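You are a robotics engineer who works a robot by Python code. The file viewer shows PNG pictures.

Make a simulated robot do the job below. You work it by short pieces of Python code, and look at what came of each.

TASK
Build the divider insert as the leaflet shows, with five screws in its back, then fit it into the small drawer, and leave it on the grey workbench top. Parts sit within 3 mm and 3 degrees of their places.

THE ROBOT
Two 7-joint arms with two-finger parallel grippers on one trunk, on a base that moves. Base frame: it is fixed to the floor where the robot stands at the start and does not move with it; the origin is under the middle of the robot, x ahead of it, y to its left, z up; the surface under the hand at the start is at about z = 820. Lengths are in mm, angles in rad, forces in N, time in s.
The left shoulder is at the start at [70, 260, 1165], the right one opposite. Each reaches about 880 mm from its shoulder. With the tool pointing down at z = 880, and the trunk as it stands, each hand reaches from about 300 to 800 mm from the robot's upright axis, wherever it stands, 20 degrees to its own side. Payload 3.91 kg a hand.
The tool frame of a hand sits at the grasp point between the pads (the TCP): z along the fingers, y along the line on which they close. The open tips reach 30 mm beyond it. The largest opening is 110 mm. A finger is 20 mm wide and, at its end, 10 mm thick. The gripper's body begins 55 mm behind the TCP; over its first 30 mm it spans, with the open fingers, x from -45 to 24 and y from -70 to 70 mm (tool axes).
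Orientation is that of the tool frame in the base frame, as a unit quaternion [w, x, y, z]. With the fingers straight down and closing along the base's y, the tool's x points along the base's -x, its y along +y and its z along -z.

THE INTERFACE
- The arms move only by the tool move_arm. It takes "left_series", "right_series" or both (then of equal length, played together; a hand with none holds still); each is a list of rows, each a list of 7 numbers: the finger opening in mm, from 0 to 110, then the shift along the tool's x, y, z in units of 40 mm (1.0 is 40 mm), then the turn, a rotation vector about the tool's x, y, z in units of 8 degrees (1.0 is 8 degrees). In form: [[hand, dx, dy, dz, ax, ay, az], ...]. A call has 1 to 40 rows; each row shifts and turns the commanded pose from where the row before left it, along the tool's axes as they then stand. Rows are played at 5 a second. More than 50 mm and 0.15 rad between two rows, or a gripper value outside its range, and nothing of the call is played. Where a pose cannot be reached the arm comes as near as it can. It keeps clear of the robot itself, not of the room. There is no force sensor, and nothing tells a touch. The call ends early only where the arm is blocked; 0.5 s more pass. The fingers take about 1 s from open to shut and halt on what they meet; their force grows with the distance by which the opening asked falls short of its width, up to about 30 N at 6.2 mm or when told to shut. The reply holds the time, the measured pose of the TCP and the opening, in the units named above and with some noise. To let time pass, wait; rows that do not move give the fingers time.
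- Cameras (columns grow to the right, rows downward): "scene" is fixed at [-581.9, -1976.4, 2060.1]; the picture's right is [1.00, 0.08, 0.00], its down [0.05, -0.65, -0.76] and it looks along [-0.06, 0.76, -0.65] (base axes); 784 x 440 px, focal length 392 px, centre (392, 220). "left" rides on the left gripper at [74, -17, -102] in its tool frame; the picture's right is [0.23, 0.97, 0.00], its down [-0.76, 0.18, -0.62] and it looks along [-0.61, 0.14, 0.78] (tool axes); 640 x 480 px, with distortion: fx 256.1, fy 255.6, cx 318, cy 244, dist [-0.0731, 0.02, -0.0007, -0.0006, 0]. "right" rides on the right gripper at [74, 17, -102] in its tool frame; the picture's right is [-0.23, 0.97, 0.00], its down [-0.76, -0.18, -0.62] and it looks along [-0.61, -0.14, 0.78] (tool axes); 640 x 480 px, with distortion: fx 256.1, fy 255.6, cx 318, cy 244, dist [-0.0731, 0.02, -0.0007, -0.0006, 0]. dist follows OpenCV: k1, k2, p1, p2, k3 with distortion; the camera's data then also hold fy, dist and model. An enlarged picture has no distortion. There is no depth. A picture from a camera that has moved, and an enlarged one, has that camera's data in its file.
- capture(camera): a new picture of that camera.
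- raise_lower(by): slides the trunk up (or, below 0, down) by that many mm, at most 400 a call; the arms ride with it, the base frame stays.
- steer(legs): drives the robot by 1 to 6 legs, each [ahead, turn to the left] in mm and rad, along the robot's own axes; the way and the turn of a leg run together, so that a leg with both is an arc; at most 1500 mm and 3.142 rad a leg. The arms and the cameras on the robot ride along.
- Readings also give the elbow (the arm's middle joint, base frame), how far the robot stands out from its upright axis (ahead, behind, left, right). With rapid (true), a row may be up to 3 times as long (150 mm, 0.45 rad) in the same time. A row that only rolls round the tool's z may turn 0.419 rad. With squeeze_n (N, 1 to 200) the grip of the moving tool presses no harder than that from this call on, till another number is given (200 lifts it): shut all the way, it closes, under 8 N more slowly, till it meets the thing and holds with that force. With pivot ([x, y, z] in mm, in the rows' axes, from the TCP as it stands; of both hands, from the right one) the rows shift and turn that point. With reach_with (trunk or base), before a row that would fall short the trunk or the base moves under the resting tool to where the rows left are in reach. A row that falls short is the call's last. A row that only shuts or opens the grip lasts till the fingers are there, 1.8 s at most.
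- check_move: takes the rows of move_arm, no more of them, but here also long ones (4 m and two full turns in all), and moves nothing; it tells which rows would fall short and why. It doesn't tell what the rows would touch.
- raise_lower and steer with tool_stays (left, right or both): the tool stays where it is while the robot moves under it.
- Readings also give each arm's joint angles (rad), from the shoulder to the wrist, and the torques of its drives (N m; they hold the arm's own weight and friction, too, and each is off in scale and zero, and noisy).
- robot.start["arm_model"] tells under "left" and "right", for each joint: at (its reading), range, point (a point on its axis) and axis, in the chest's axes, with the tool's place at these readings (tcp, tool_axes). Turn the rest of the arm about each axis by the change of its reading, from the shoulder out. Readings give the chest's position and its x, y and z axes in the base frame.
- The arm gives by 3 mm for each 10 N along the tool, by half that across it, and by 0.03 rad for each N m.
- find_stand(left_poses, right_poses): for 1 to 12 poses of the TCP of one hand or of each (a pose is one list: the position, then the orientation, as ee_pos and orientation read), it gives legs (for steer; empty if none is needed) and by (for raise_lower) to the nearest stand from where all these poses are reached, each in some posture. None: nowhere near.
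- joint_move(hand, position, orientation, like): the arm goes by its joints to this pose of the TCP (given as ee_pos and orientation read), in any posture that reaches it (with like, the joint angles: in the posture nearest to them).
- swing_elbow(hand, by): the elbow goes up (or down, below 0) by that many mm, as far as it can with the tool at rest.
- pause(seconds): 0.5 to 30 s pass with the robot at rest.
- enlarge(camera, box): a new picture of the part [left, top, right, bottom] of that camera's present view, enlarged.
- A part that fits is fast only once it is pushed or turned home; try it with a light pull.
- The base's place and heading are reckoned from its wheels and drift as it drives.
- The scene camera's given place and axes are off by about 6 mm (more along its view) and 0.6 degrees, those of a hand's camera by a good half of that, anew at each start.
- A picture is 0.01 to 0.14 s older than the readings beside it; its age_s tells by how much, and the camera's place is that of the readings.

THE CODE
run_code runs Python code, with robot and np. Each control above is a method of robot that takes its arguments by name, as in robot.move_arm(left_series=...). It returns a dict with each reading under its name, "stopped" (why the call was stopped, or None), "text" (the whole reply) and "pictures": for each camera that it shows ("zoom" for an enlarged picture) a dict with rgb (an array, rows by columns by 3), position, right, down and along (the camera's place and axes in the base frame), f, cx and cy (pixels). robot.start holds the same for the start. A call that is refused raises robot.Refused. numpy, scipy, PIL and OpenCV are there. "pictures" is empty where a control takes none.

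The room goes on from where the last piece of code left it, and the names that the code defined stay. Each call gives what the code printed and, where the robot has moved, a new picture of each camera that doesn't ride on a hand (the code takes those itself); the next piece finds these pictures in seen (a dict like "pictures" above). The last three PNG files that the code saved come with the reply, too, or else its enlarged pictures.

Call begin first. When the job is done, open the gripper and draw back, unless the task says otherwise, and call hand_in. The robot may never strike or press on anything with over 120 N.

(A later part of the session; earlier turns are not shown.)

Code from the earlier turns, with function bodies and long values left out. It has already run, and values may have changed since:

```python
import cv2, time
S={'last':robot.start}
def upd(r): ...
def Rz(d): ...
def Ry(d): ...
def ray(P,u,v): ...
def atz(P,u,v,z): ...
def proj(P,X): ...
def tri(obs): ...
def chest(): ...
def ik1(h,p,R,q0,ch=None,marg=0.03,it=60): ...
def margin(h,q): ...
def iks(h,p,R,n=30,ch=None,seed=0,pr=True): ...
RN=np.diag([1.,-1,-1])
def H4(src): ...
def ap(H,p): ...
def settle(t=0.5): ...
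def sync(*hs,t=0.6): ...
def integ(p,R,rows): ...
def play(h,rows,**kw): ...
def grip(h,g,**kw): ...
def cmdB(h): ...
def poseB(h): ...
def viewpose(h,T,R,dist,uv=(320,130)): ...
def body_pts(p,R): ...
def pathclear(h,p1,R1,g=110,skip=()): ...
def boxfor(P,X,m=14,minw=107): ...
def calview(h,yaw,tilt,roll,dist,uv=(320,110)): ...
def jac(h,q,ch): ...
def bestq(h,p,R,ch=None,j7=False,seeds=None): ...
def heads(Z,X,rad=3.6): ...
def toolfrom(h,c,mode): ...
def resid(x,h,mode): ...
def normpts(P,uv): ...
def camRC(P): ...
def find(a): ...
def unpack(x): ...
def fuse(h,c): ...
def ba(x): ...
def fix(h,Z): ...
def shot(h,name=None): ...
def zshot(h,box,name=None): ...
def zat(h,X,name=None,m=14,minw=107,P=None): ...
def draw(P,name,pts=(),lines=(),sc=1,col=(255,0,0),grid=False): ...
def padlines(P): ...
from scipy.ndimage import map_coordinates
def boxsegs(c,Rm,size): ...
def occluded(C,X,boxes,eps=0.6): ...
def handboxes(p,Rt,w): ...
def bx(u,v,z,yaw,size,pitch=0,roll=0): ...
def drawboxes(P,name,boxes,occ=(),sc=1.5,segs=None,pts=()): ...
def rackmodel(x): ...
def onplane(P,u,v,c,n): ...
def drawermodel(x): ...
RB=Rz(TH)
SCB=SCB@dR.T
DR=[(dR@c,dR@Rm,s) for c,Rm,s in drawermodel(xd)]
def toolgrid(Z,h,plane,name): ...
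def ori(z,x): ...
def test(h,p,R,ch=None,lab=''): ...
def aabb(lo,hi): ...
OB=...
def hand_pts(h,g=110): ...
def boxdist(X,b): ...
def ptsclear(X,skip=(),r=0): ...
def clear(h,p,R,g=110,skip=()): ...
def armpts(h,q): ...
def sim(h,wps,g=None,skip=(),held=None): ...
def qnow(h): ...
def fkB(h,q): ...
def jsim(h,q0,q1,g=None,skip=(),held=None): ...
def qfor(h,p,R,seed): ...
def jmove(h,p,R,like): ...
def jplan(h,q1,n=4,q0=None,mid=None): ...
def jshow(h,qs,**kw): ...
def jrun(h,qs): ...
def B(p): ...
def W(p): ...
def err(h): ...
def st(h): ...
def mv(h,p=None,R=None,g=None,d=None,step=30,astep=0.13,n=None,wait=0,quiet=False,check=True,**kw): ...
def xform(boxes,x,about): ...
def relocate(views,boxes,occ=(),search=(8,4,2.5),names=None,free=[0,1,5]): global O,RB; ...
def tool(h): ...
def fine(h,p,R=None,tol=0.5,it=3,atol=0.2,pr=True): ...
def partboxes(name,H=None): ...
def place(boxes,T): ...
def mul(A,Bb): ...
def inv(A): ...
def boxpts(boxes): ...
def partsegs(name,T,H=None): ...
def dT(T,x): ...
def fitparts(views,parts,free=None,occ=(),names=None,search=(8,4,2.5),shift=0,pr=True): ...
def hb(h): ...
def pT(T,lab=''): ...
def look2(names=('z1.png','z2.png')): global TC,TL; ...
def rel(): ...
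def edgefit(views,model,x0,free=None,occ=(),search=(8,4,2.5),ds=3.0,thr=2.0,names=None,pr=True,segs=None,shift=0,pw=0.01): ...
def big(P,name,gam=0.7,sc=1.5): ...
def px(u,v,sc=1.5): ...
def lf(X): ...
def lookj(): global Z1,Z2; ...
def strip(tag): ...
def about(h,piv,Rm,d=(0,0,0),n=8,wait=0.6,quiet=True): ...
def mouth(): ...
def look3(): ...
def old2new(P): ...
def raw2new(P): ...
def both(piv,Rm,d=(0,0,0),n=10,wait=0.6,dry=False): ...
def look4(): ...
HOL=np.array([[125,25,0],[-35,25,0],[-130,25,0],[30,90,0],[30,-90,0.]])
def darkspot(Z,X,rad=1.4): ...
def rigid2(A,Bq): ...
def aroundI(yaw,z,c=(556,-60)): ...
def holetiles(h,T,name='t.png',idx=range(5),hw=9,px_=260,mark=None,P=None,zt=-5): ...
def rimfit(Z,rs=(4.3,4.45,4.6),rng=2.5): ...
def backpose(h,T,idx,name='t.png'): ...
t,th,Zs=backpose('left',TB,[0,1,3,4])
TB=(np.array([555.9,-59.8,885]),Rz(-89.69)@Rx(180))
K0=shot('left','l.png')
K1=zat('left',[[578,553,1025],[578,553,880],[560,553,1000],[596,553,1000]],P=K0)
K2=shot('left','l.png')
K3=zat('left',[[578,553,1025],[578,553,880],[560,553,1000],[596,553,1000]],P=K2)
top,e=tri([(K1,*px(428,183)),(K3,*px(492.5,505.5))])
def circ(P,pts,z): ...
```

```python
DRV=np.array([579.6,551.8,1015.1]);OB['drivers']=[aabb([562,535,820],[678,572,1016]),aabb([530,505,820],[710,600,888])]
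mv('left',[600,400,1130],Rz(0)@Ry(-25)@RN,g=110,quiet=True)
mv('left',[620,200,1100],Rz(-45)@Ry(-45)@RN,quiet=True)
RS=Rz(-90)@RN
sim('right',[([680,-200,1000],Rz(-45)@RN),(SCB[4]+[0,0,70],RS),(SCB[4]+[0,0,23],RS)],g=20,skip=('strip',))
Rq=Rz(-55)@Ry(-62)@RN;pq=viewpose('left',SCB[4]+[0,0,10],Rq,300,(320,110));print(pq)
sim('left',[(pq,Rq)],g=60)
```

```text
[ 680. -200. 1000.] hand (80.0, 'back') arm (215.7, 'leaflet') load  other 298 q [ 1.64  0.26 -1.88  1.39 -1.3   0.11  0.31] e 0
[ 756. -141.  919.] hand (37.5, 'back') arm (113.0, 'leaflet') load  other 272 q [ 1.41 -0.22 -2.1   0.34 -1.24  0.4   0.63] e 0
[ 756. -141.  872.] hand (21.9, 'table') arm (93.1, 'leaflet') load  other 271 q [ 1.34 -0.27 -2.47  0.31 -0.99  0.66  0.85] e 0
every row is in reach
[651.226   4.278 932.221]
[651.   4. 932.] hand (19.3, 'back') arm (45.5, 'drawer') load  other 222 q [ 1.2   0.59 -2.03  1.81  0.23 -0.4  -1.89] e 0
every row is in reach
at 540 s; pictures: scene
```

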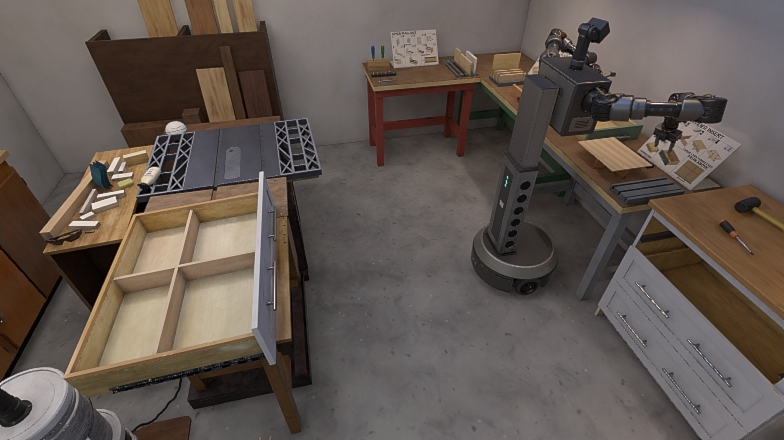

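```python
HW=TB[0]+(HOL+[0,0,-5])@TB[1].T;print(HW)
c0,C0=chest();print(c0)
def mm(h,p,R,ch):
    m_,q=bestq(h,W(p),RB@R,ch);return 'none' if q is None else '%.2f/%.1f'%(m_,q[3])
for fw in (0,40):
  for cz in (1200,1280):
    ch=(np.r_[(c0+C0@[fw,0,0])[:2],cz],C0);print('fw',fw,'cz',cz)
    for h in ('right','left'):
        print('  ',h,'screws',[mm(h,s+[0,0,40],RN,ch) for s in SCB],'holes',[mm(h,s+[0,0,45],RN,ch) for s in HW])
for fw in (0,40):
  for cz in (1310,1420):
    ch=(np.r_[(c0+C0@[fw,0,0])[:2],cz],C0);print('drive fw',fw,'cz',cz,[mm('left',s+[0,0,140],RN,ch) for s in HW])
```

```text
[[ 531.577 -184.933  890.   ]
 [ 530.711  -24.936  890.   ]
 [ 530.197   70.063  890.   ]
 [ 466.064  -90.287  890.   ]
 [ 646.061  -89.313  890.   ]]
[ 110.5   -1.4 1311. ]
fw 0 cz 1200
   right screws ['none', 'none', '0.06/0.6', '0.19/0.7', '0.30/0.8'] holes ['0.39/2.1', '0.30/1.8', '0.08/1.5', '0.32/2.2', '0.39/1.5']
   left screws ['0.31/0.9', '0.18/0.7', '0.04/0.6', 'none', 'none'] holes ['0.04/1.3', '0.39/1.9', '0.37/2.1', '0.23/1.9', '0.23/1.3']
fw 0 cz 1280
   right screws ['none', 'none', 'none', '0.11/0.5', '0.24/0.6'] holes ['0.40/2.0', '0.28/1.7', '0.07/1.4', '0.39/2.1', '0.38/1.4']
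   left screws ['0.25/0.7', '0.11/0.5', 'none', 'none', 'none'] holes ['0.03/1.2', '0.38/1.9', '0.43/2.0', '0.22/1.8', '0.22/1.2']
fw 40 cz 1200
   right screws ['none', '0.07/0.8', '0.21/0.9', '0.31/1.1', '0.36/1.1'] holes ['0.25/2.3', '0.29/1.9', '0.08/1.6', '0.20/2.3', '0.42/1.7']
   left screws ['0.38/1.2', '0.30/1.0', '0.19/0.8', '0.03/0.8', 'none'] holes ['0.04/1.5', '0.38/2.1', '0.23/2.3', '0.19/2.1', '0.26/1.5']
fw 40 cz 1280
   right screws ['none', '0.01/0.7', '0.15/0.6', '0.28/0.8', '0.38/1.0'] holes ['0.35/2.2', '0.26/1.9', '0.07/1.5', '0.31/2.2', '0.40/1.6']
   left screws ['0.37/1.0', '0.27/0.8', '0.13/0.7', 'none', 'none'] holes ['0.03/1.4', '0.36/2.0', '0.33/2.2', '0.18/2.0', '0.25/1.4']
drive fw 0 cz 1310 ['0.04/1.3', '0.39/1.9', '0.39/2.1', '0.23/1.9', '0.23/1.2']
drive fw 0 cz 1420 ['0.02/1.1', '0.39/1.8', '0.41/2.0', '0.21/1.8', '0.21/1.0']
drive fw 40 cz 1310 ['0.04/1.5', '0.37/2.1', '0.25/2.3', '0.18/2.0', '0.26/1.5']
drive fw 40 cz 1420 ['0.03/1.3', '0.36/1.9', '0.38/2.1', '0.17/1.9', '0.24/1.3']
at 540 s; pictures: none, as the robot has not moved
```

```python
mv('right',[560,-260,1100],Rz(10)@Ry(-22)@RN,g=110,quiet=True)
mv('left',[580,170,1130],Rz(-20)@Ry(-32)@RN,quiet=True)
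upd(robot.steer(legs=[[0,0.2],[-235,0],[0,-0.16],[268,0]]));sync();r=S['last']['robot x, y, heading'];print(r,B([r[0],r[1],0]));st('left');st('right')
Vl=shot('left');Vr=shot('right')
drawboxes(Vl,'l.png',DR+OB['back'],pts=SCB);drawboxes(Vr,'r.png',DR+OB['back'],pts=SCB);
```

```text
[160.4, -23.0, 0.29] [148.301 -66.713  -0.   ]
L B [ 612.3  147.  1131.9] x [ 0.81 -0.27  0.53] z [ 0.498 -0.167 -0.851] w 109.9 err [0. 0. 0.] [0. 0. 0.] q [ 2.16  0.65 -2.16  2.46 -0.98 -0.41 -0.2 ]
R B [ 605.  -282.7 1100.2] x [0.91 0.19 0.38] z [ 0.367  0.079 -0.927] w 110.4 err [0. 0. 0.] [0. 0. 0.] q [ 1.94  0.62 -1.92  2.37 -1.24 -0.26 -0.07]
at 549 s; pictures: scene, l.png, r.png
```

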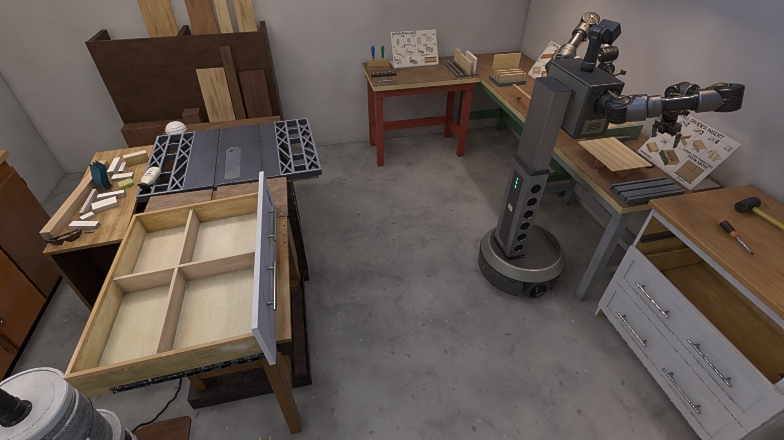

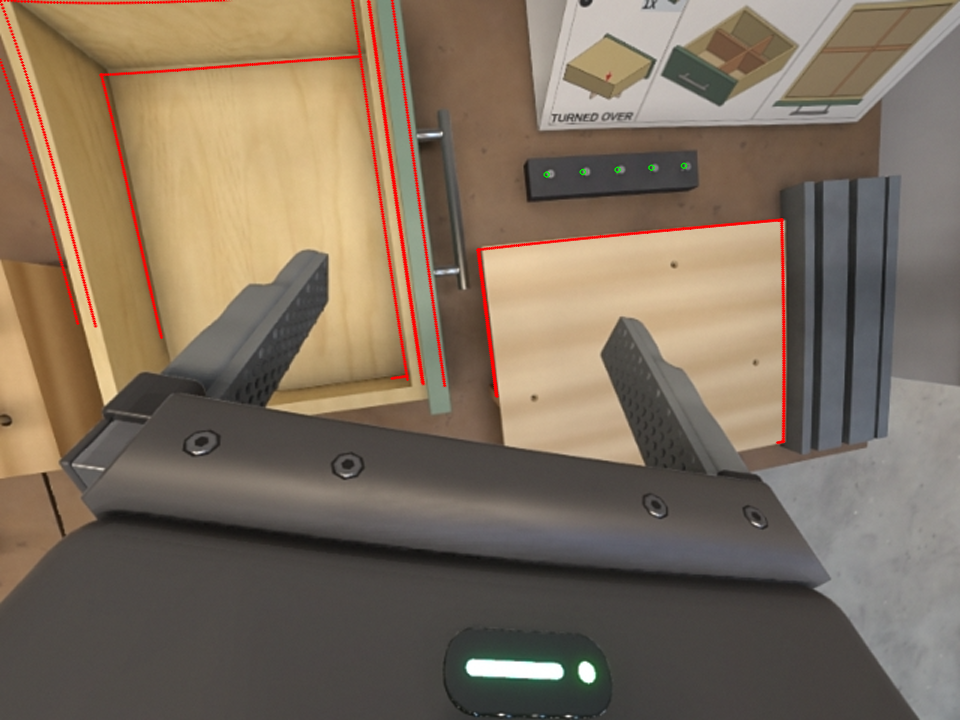

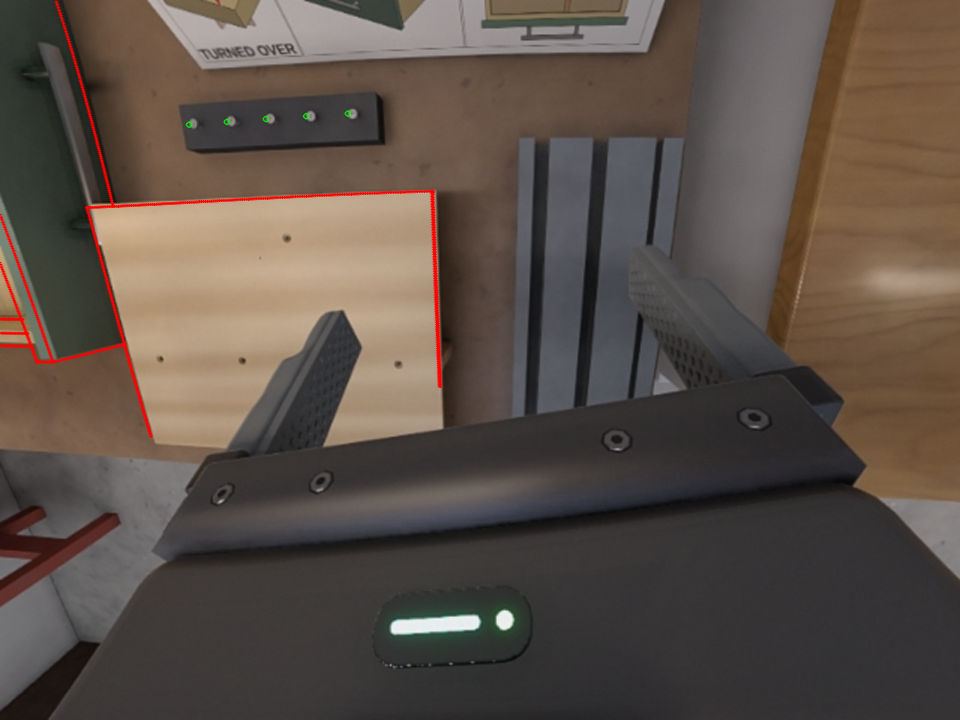

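```python
relocate([Vl,Vr],DR+OB['back'],search=(5,3,2))
upd(robot.raise_lower(by=-50));sync()
Vl=shot('left');Vr=shot('right')
for h,P in (('left',Vl),('right',Vr)):
    Z=zat(h,SCB,P=P);uv=heads(Z,SCB);print(h,(np.array([atz(Z,*a,848.8) for a in uv])-SCB)[:,:2].round(2).tolist())
backpose('left',TB,[0,2,4]);backpose('right',TB,[0,1,2,4],'t2.png');
```

```text
fit [ 3.62 -4.26  0.    0.    0.   -0.51] n 1368 med px 0.24 
left [[-2.17, 1.14], [-2.07, 1.09], [-2.05, 1.04], [-1.96, 1.0], [-1.93, 1.02]]
right [[nan, nan], [-1.63, 0.87], [-1.54, 0.96], [-1.36, 1.07], [-1.31, 1.19]]
back at [554.92 -58.75] yaw 0.43 to go [ 1.18 -1.25] -0.14 res 0.14
back at [555.94 -59.16] yaw 0.44 to go [ 0.16 -0.84] -0.15 res 0.7
at 551 s; pictures: scene, t.png, t2.png
```

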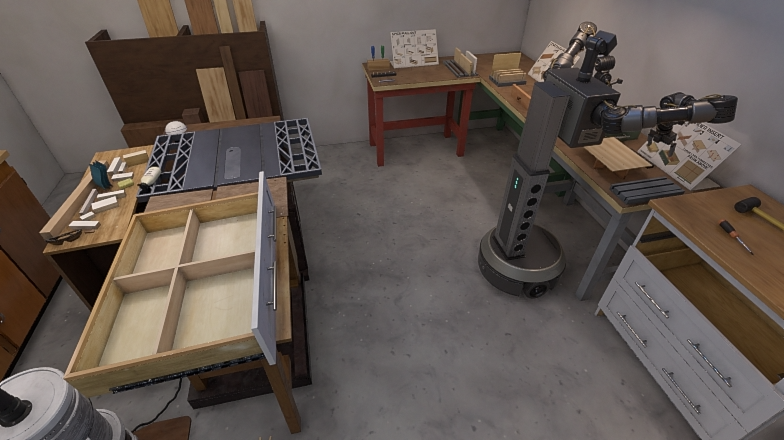

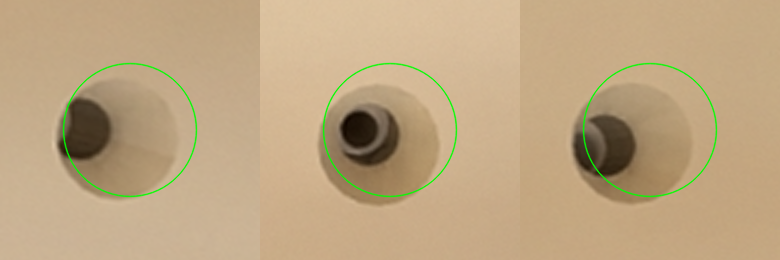

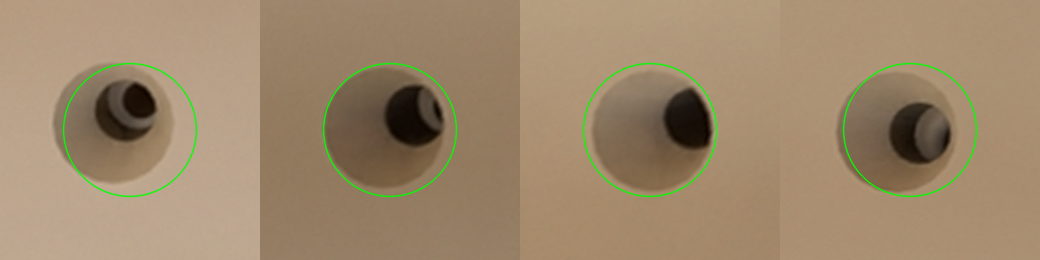

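```python
SCB=SCB+[-1.8,1.05,0];SCB[:,2]=848.8;TB=(TB[0]+[-0.6,0.9,0],Rz(0.12)@TB[1]);HW=TB[0]+(HOL+[0,0,-5])@TB[1].T
sim('right',[([680,-200,1000],Rz(-45)@RN),(SCB[4]+[0,0,70],RS),(SCB[4]+[0,0,23],RS)],g=22,skip=('strip',))
mv('right',[680,-200,1000],Rz(-45)@RN,g=22,quiet=True);mv('right',SCB[4]+[0,0,75],RS,step=20,quiet=True)
mv('right',SCB[4]+[0,0,42],RS,step=10,wait=0.8)
Rq=Rz(-55)@Ry(-62)@RN;pq=viewpose('left',SCB[4]+[0,0,10],Rq,310,(320,140));print(pq)
sim('left',[(pq,Rq)],g=60)
Z=zat('right',[SCB[4]],minw=107);uv=heads(Z,[SCB[4]])[0];X=atz(Z,*uv,848.8);print(X,X-Z['tp']);draw(Z,'z1.png',pts=[X],lines=padlines(Z),sc=1.5);
```

```text
[ 680. -200. 1000.] hand (80.0, 'back') arm (216.0, 'leaflet') load  other 243 q [ 1.77  0.28 -1.9   1.65 -1.28  0.17  0.57] e 0
[ 754. -140.  919.] hand (36.0, 'back') arm (114.4, 'leaflet') load  other 220 q [ 1.56  0.   -1.93  1.   -1.27  0.18  1.03] e 0
[ 754. -140.  872.] hand (21.8, 'table') arm (94.6, 'leaflet') load  other 215 q [ 1.48 -0.03 -1.97  0.91 -1.2   0.17  0.99] e 0
every row is in reach
R B [ 754.2 -141.6  890.6] x [ 0. -1.  0.] z [ 0.001 -0.002 -1.   ] w 21.7 err [ 0.3 -1.4 -0.2] [-0.09 -0.07  0.03] q [ 1.52 -0.01 -1.96  0.97 -1.22  0.17  1.02]
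[661.986  -0.107 960.006]
[662.  -0. 960.] hand (47.1, 'back') arm (73.6, 'drawer') load  other 87 q [ 1.47  0.64 -2.21  2.04  0.24 -0.47 -1.77] e 0
every row is in reach
[ 754.581 -141.087  848.8  ] [  0.794  -0.134 -42.078]
at 557 s; pictures: scene, z1.png
```

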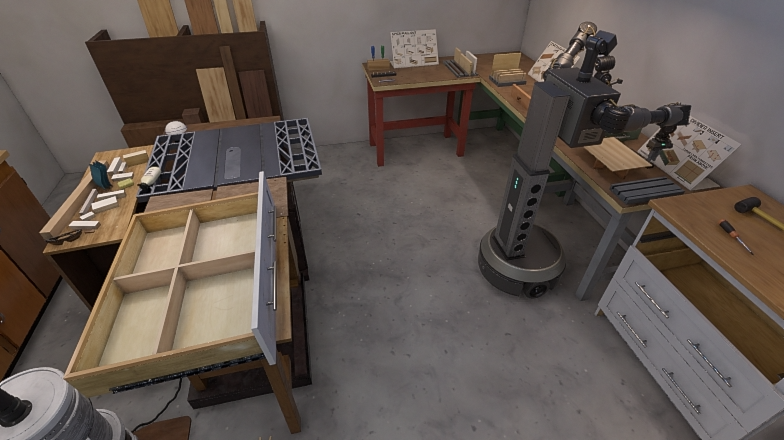

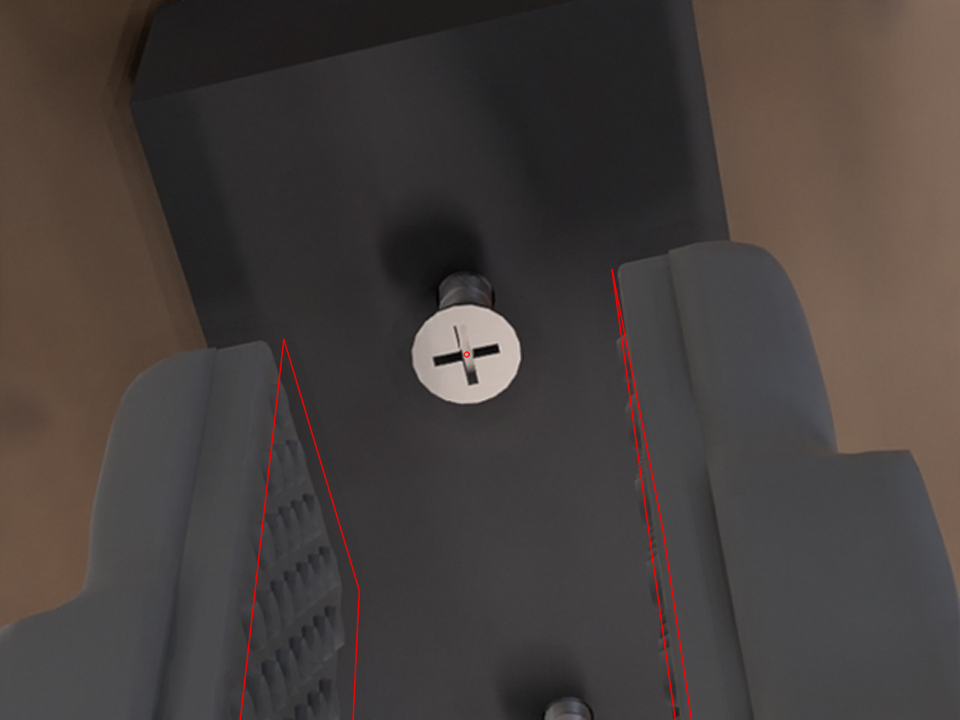

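```python
mv('left',pq,Rq,g=60,step=20)
GC={'right':np.array([0,-0.28,0]),'left':np.zeros(3)}
def center_on_screw(h,X,ztcp,tol=0.35):
    for i in range(4):
        Z=zat(h,[X],minw=107);uv=heads(Z,[X])[0];Xm=atz(Z,*uv,X[2]);g=Z['tp']+Z['tR']@(GC[h]+[0,0,23.5])
        e=np.r_[(Xm-g)[:2],ztcp-Z['tp'][2]];ey=abs(e@Z['tR'][:,1]);print('  off',e.round(2))
        if np.isnan(e).any(): raise RuntimeError('no head')
        if ey<tol and np.linalg.norm(e[:2])<1.5 and abs(e[2])<0.8: break
        mv(h,d=e,step=5,wait=0.6,quiet=True)
    return Z
Z=center_on_screw('right',SCB[4],872.3)
draw(Z,'z1.png',lines=padlines(Z),sc=1.5)
Zl=zat('left',[SCB[4]],minw=80);big(Zl,'z2.png')
```

```text
L B [662.2  -1.3 959.7] x [ 0.27 -0.39  0.88] z [ 0.507 -0.721 -0.473] w 60.2 err [ 0.2 -1.2 -0.3] [0.12 0.19 0.18] q [ 1.29  0.72 -1.91  2.05  0.02 -0.48 -1.82]
  off [  0.39  -0.15 -18.48]
  off [-0.09 -1.17  0.62]
at 562 s; pictures: scene, z1.png, z2.png
```

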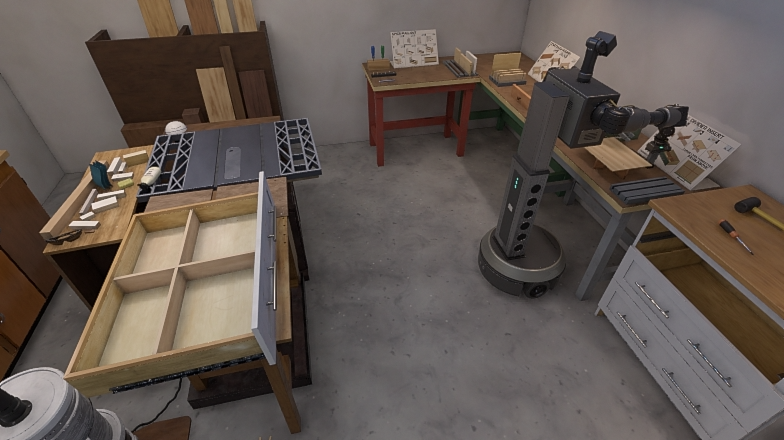

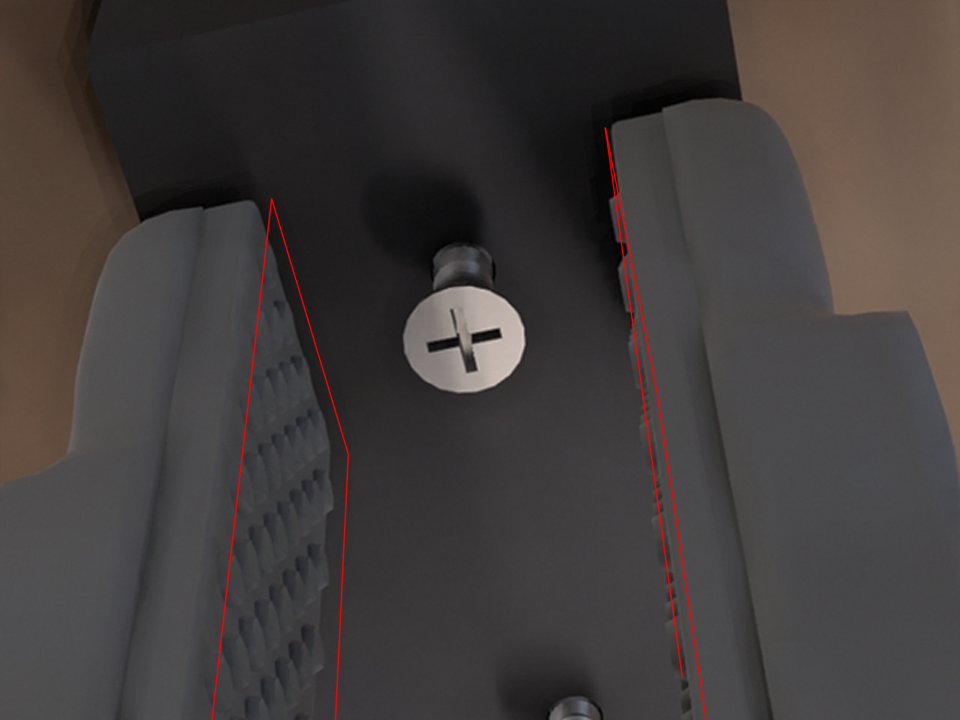

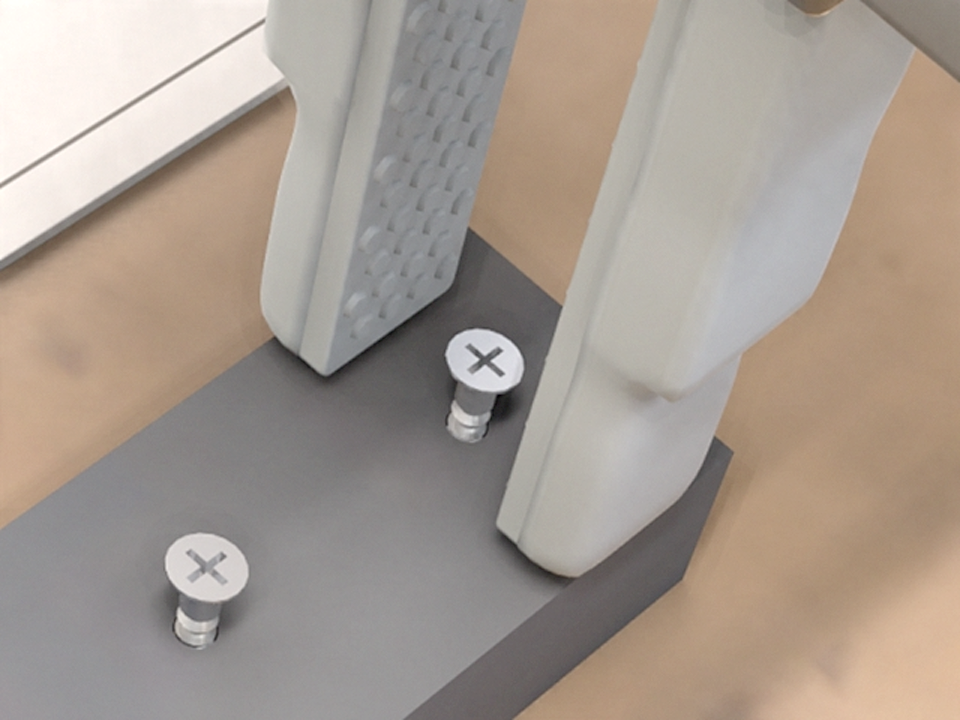

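```python
grip('right',0,squeeze_n=12);settle();st('right')
Z=zat('right',[SCB[4]],minw=107);big(Z,'z1.png')
mv('right',d=[0,0,14],step=1.5,quiet=True);mv('right',d=[0,0,16],step=4,wait=0.6)
Zl=zat('left',[SCB[4]+[0,0,15]],minw=80);big(Zl,'z2.png');Z=zat('right',[SCB[4]+[0,0,22]],minw=107);big(Z,'z3.png')
```

```text
R B [ 755.1 -141.1  872.1] x [ 0. -1.  0.] z [ 0.001 -0.002 -1.   ] w 7.0 err [ 0.8 -0.8 -0.2] [-0.09 -0.07  0.03] q [ 1.5  -0.03 -2.01  0.94 -1.17  0.19  1.02]
R B [ 755.8 -139.9  901.5] x [ 0. -1.  0.] z [ 0.001 -0.002 -1.   ] w 7.0 err [ 1.4  0.4 -0.8] [-0.09 -0.07  0.03] q [ 1.55 -0.01 -1.98  1.   -1.22  0.2   1.04]
at 568 s; pictures: scene, z1.png, z2.png, z3.png
```

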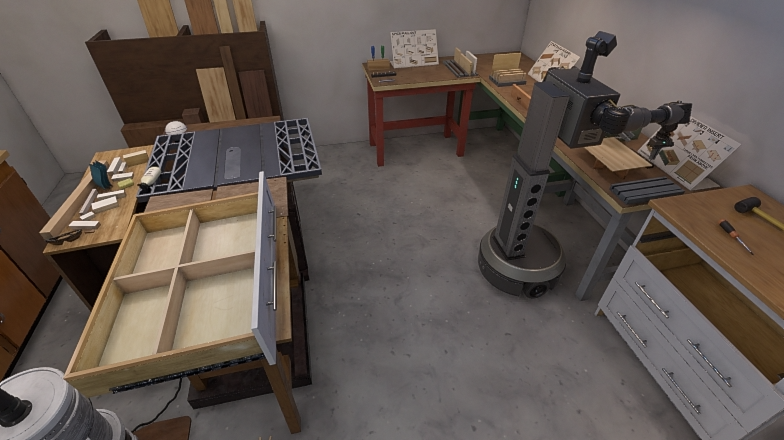

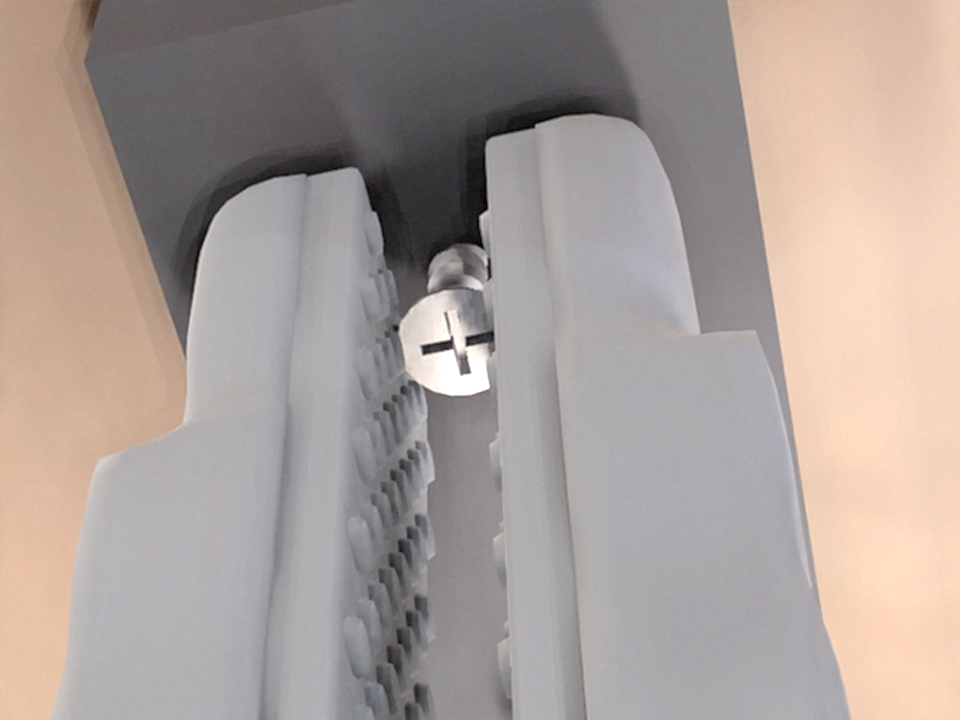

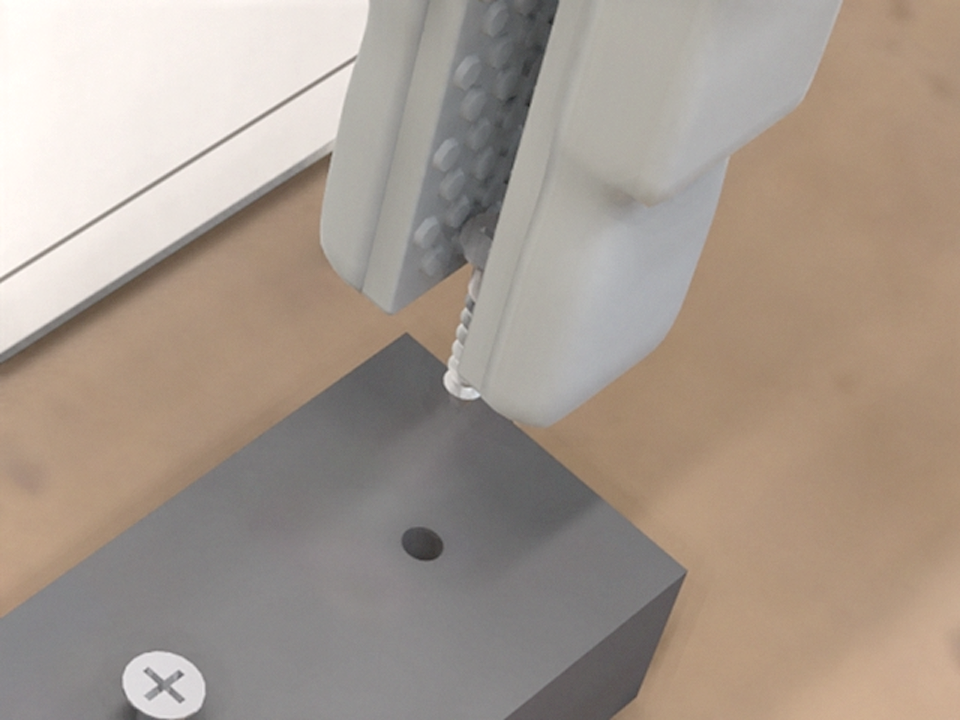

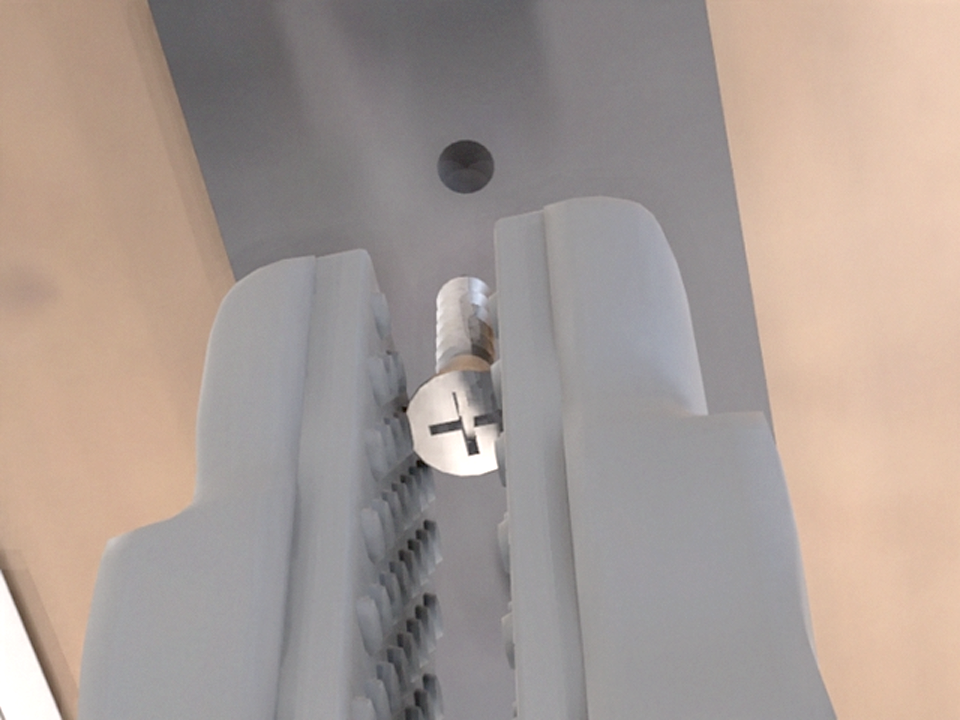

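```python
mv('left',[620,60,1010],Rz(-75)@Ry(-75)@RN,step=20,quiet=True)
mv('right',[740,-150,960],RS,step=15,quiet=True);mv('right',[600,-150,1090],RS,step=20)
mv('left',[614,-20,995],Rz(-90)@Ry(-92)@RN,step=20,wait=1)
p,R=tool('right');Zl=zat('left',[p+R@[0,0,33]],minw=80);big(Zl,'z2.png');Zr=zat('right',[p+R@[0,0,33]],minw=80);big(Zr,'z3.png')
```

```text
R B [ 599.5 -150.3 1088.8] x [ 0. -1.  0.] z [ 0.003 -0.    -1.   ] w 7.0 err [-0.5 -0.3 -1.2] [-0.02 -0.16  0.03] q [ 2.03  0.21 -1.87  1.96 -1.22  0.33  1.74]
L B [614.9 -19.4 994.5] x [0.   0.03 1.  ] z [ 0.003 -0.999  0.033] w 60.2 err [ 0.9  0.6 -0.5] [0.1  0.11 0.2 ] q [ 1.13  0.72 -1.85  1.77  0.28  0.53 -2.06]
at 575 s; pictures: scene, z2.png, z3.png
```

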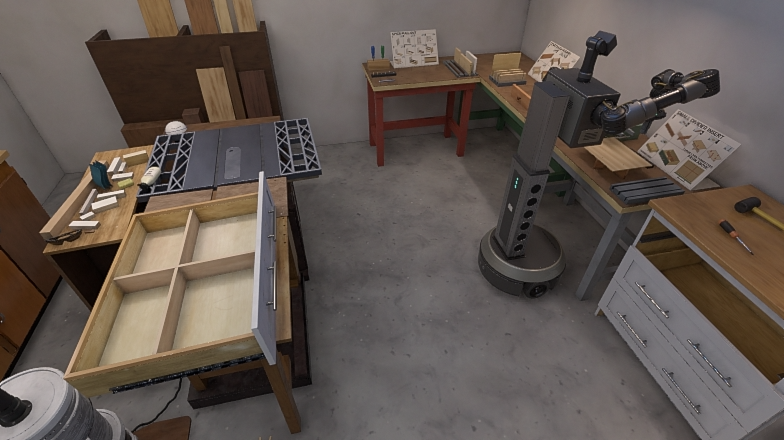

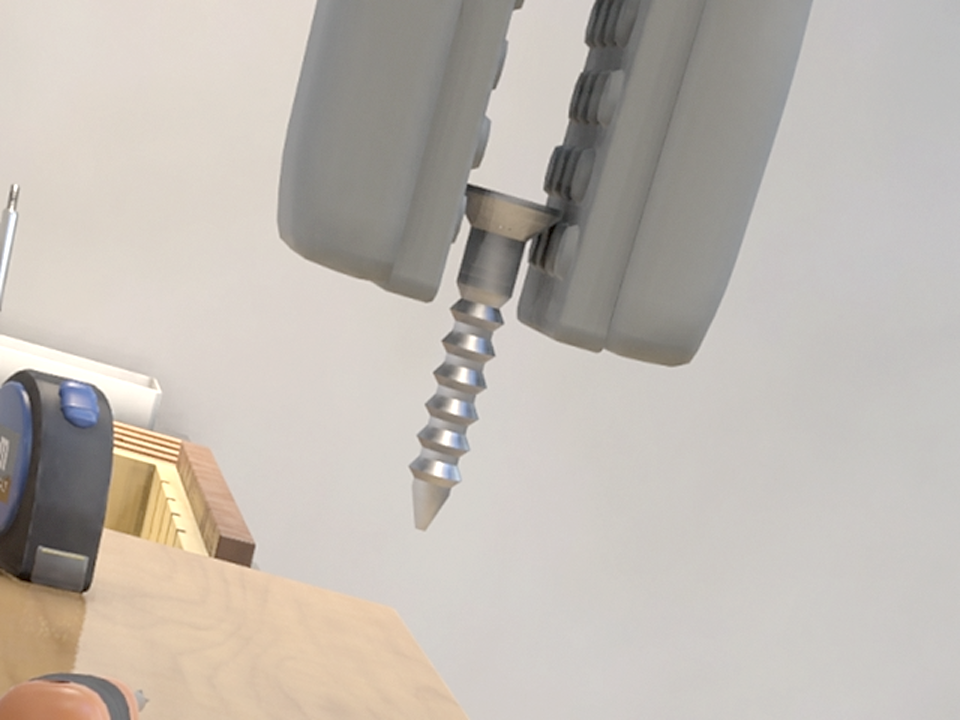

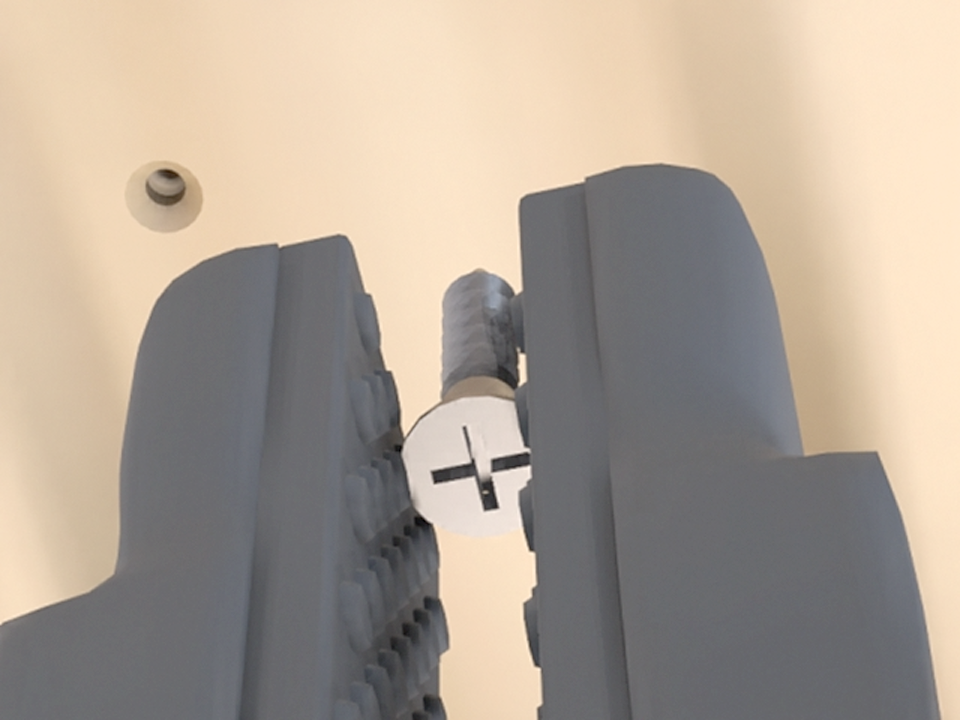

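```python
intool=lambda X,P:(X-P['tp'])@P['tR']
a,e=tri([(Zl,*px(516,197)),(Zr,*px(478,467))]);b,e2=tri([(Zl,*px(421,529)),(Zr,*px(480,274))])
print(intool(a,Zr),e,intool(b,Zr),e2,np.linalg.norm(a-b))
o,d=ray(Zr,*px(478,467));dh=d@Zr['tR'];oh=intool(o,Zr);print('head own ray at z=23',oh+dh*(23-oh[2])/dh[2])
n=np.array([0,1.,0]);f=lambda u,v:onplane(Zl,*px(u,v),a,n)
print('L only',intool(f(516,197),Zr),intool(f(421,529),Zr),'pitch',np.linalg.norm(f(477,315)-f(436,472))/5,'shank',np.linalg.norm(f(462,265)-f(517,280)),'tip cone',np.linalg.norm(f(436,472)-f(421,529)))
```

```text
[ 0.313 -0.24  22.873] [0.12, 0.12] [ 0.146 -0.222 42.892] [0.21, 0.21] 20.01927246928312
head own ray at z=23 [ 0.253 -0.37  23.   ]
L only [ 0.313 -0.122 22.877] [ 0.284 -0.413 42.896] pitch 1.9006533161745724 shank 3.9396527229515237 tip cone 3.589076627455225
at 575 s; pictures: none, as the robot has not moved
```

```python
TIP={'right':np.array([0.2,-0.3,42.9])}
def holeat(h,X,name=None,P=None,hw=9,px_=260):
    Z=zat(h,[X],P=P,minw=80);k=np.linspace(hw,-hw,px_);uu,vv=np.meshgrid(k,k,indexing='ij');Q=X+np.c_[uu.ravel(),vv.ravel(),np.zeros(uu.size)]
    m_=proj(Z,Q).reshape(px_,px_,2).astype(np.float32);Z['tile']=cv2.remap(Z['rgb'],m_[...,0],m_[...,1],cv2.INTER_CUBIC);Z['X']=X;Z['hw']=hw
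    Xm,sc=rimfit(Z)
    if name:
        a=np.linspace(0,2*np.pi,30);draw(Z,name,lines=[Xm+4.3*np.c_[np.cos(a),np.sin(a),0*a]],pts=[Z['tp']+Z['tR']@TIP[h]] if h in TIP else [],sc=1.5,col=(0,255,0))
    return Xm,sc,Z
mv('left',[590,60,1010],Rz(-70)@Ry(-70)@RN,step=20,quiet=True)
mv('right',HW[0]+[0,0,42.9+30],RS,step=20,quiet=True)
mv('right',HW[0]+[0,0,42.9+10],RS,step=8,wait=0.8)
Rq=Rz(-80)@Ry(-68)@RN;pq=viewpose('left',HW[0]+[0,0,8],Rq,290,(330,130));print(pq);sim('left',[(pq,Rq)])
Xm,sc,Z=holeat('right',HW[0],'z1.png');print(Xm,sc,Xm-(Z['tp']+Z['tR']@TIP['right']))
```

```text
R B [ 531.6 -185.1  942.3] x [ 0. -1.  0.] z [ 0.001 -0.002 -1.   ] w 7.0 err [ 0.4 -1.  -0.6] [-0.09 -0.07  0.03] q [ 1.73  0.23 -2.02  2.18 -1.14 -0.1   1.89]
[513.462 -16.832 959.182]
[513. -17. 959.] hand (48.1, 'back') arm (66.3, 'drawer') load  other 101 q [ 1.18  0.8  -1.99  2.25  0.08 -0.21 -2.18] e 0
every row is in reach
[ 532.189 -184.859  890.   ] 10.753591 [ 0.228  0.345 -9.03 ]
at 581 s; pictures: scene, z1.png
```

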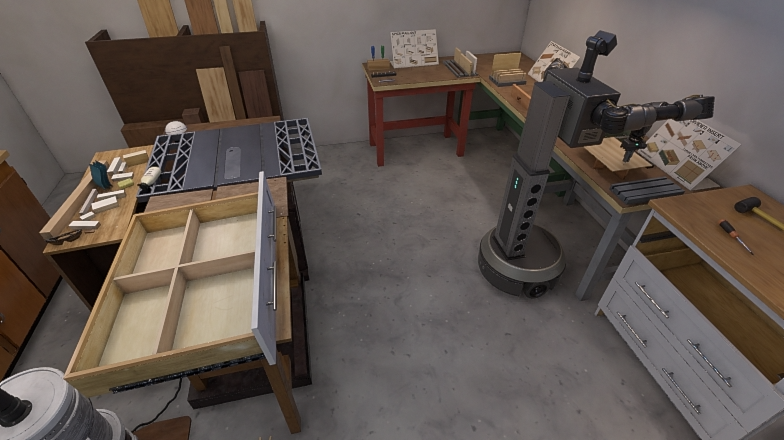

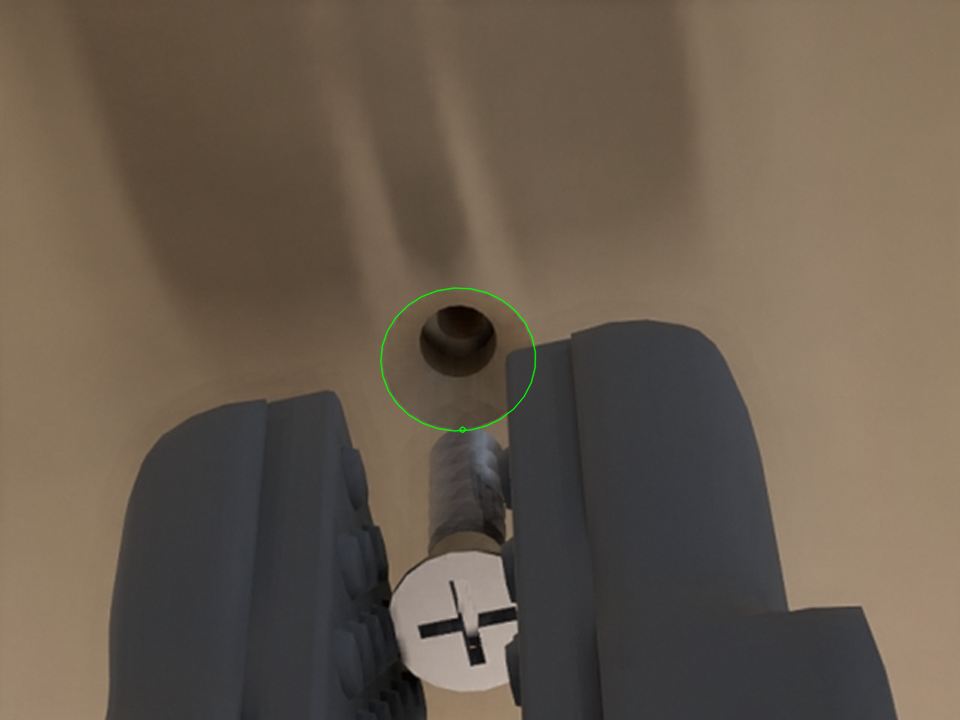

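```python
mv('left',pq,Rq,step=20,quiet=True)
HW[0]=Xm
mv('right',d=[0.23,0.3,-8.5],step=2,wait=0.8)
Xm,sc,Z=holeat('right',HW[0],'z1.png');print(Xm,sc,Xm-(Z['tp']+Z['tR']@TIP['right']))
Zl=zat('left',[HW[0]+[0,0,8]],minw=80);big(Zl,'z2.png')
```

```text
R B [ 531.3 -184.   933.1] x [ 0. -1.  0.] z [ 0.001 -0.002 -1.   ] w 7.0 err [-0.2 -0.3 -1.3] [-0.09 -0.07  0.03] q [ 1.71  0.23 -2.03  2.17 -1.14 -0.12  1.88]
[ 533.164 -187.459  890.   ] 7.813518 [ 1.855 -2.978 -0.225]
at 584 s; pictures: scene, z1.png, z2.png
```

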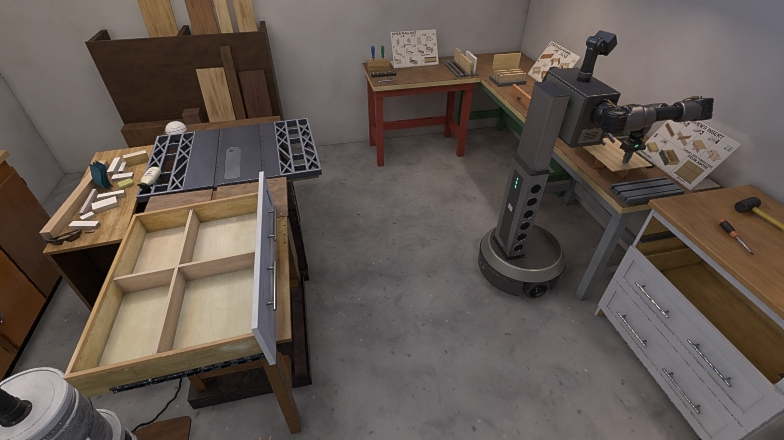

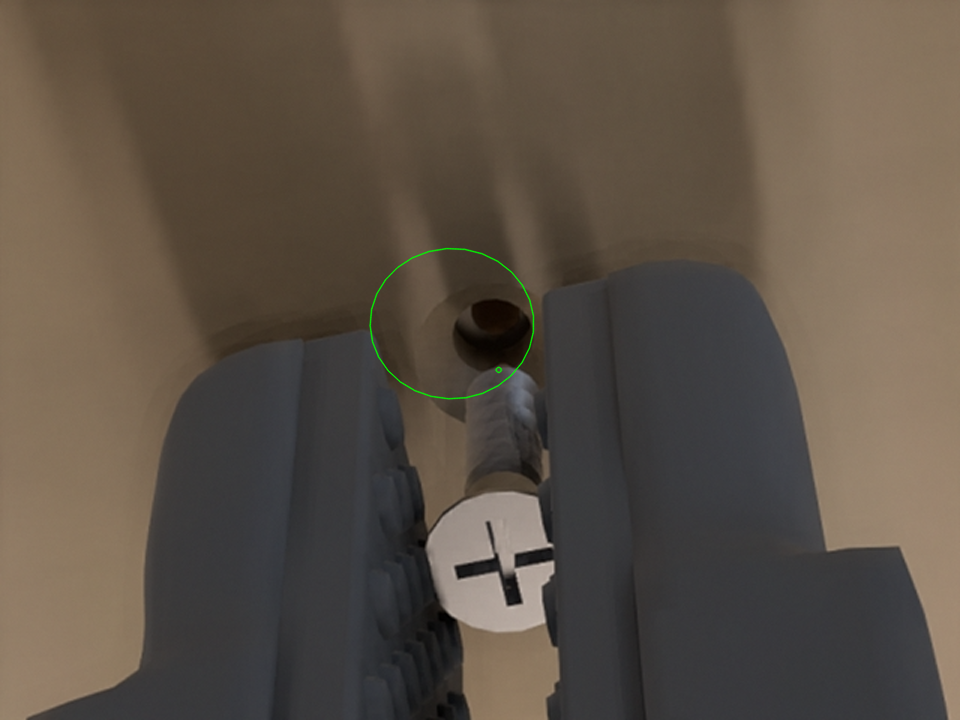

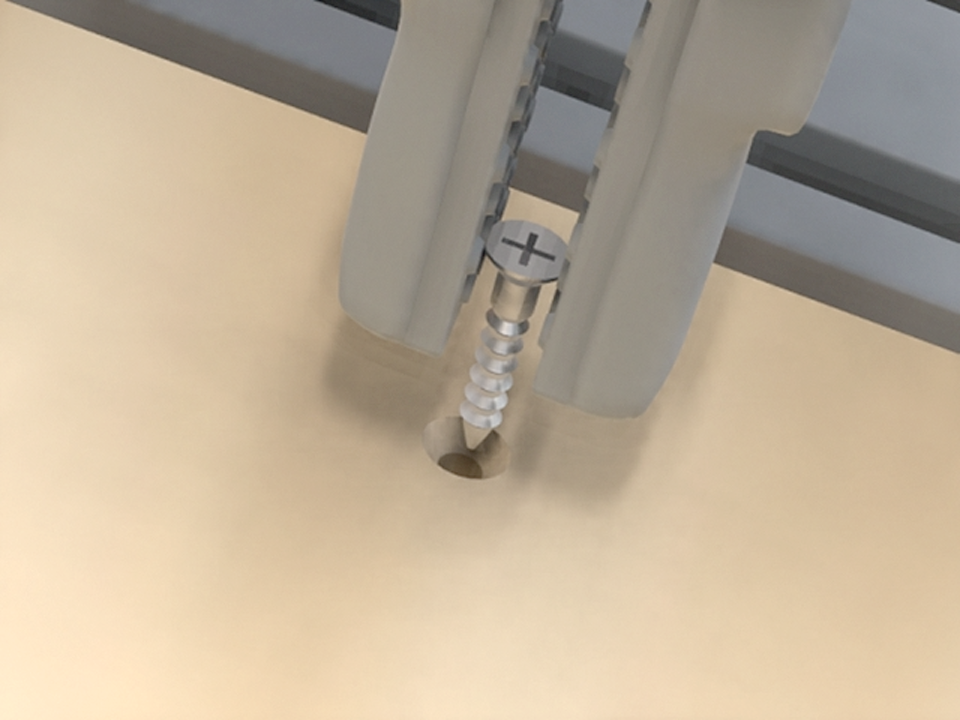

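```python
def darkfit(Z,r=2.15,rng=2.5):
    t=np.log(cv2.GaussianBlur(Z['tile'].astype(np.float32).mean(2),(0,0),1.2)+8);n=t.shape[0];s=(n-1)/2/Z['hw'];a=np.linspace(0,2*np.pi,72,endpoint=False);ca,sa=np.cos(a),np.sin(a)
    def sc(dy,dx):
        f=lambda r_:map_coordinates(t,[(n-1)/2+(dy[:,None]+r_*sa)*s,(n-1)/2+(dx[:,None]+r_*ca)*s],order=1)
        return (f(r+0.2)-f(r-0.2)).clip(-0.1,0.5).mean(1)
    k=np.arange(-rng,rng+.01,0.1);dy,dx=[g.ravel() for g in np.meshgrid(k,k)];i=sc(dy,dx).argmax()
    k=np.arange(-.2,.21,0.025);dy,dx=[g.ravel() for g in np.meshgrid(k+dy[i],k+dx[i])];v=sc(dy,dx);i=v.argmax()
    return Z['X']+[-dy[i],-dx[i],0],v[i]
def mktile(Z,X,hw=9,px_=260):
    k=np.linspace(hw,-hw,px_);uu,vv=np.meshgrid(k,k,indexing='ij');Q=X+np.c_[uu.ravel(),vv.ravel(),np.zeros(uu.size)]
    m_=proj(Z,Q).reshape(px_,px_,2).astype(np.float32);Z['tile']=cv2.remap(Z['rgb'],m_[...,0],m_[...,1],cv2.INTER_CUBIC);Z['X']=np.array(X,float);Z['hw']=hw;return Z
for Zq in Zs:
    a=rimfit(Zq)[0];X0_=Zq['X'].copy();b=darkfit(dict(mktile(dict(Zq),X0_-[0,0,2.3])))[0];o=Zq['position'];d=(b-o);t=((a-o)[:2]@d[:2])/(d[:2]@d[:2]);print('depth',(o+d*t)[2]-a[2])
```

```text
depth -2.0390626666007847
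depth -2.2374644979561253
depth -2.245575820321392
depth -1.9602399329148739
at 584 s; pictures: none, as the robot has not moved
```

```python
def holeat(h,X,name=None,P=None):
    X=np.r_[X[:2],887.9];Z=mktile(zat(h,[X],P=P,minw=80),X);Xm,sc=darkfit(Z)
    if name:
        a=np.linspace(0,2*np.pi,30);draw(Z,name,lines=[Xm+2.15*np.c_[np.cos(a),np.sin(a),0*a]],pts=[Z['tp']+Z['tR']@TIP[h]] if h in TIP else [],sc=1.5,col=(0,255,0))
    return np.r_[Xm[:2],890],sc,Z
def aim(h,X,ztip,tol=0.3,it=5,name='z1.png'):
    for i in range(it):
        Xm,sc,Z=holeat(h,X,name);tip=Z['tp']+Z['tR']@TIP[h];e=np.r_[(Xm-tip)[:2],ztip-tip[2]];print('  aim',e.round(2),round(sc,2))
        if np.linalg.norm(e[:2])<tol and abs(e[2])<1.0: break
        if i<it-1: mv(h,d=e*[0.9,0.9,1 if abs(e[2])>0.7 else 0],step=2,wait=0.6,quiet=True)
    return Xm,e
Xm,e=aim('right',HW[0],890.5)
mv('right',d=[0,0,-4.5],step=1,wait=0.6);print(tool('right')[0][2]-42.9)
Zl=zat('left',[HW[0]+[0,0,8]],minw=80);big(Zl,'z2.png')
```

```text
aim [ 0.08 -0.98  0.27] 0.45
  aim [ 0.04 -0.95  0.22] 0.45
  aim [0.16 0.13 0.02] 0.36
R B [ 530.9 -186.   928.6] x [ 0. -1.  0.] z [ 0.001 -0.002 -1.   ] w 7.0 err [-0.6 -0.5 -1.3] [-0.09 -0.07  0.03] q [ 1.7   0.23 -2.04  2.17 -1.14 -0.13  1.87]
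885.7800531500058
at 588 s; pictures: scene, z1.png, z2.png
```

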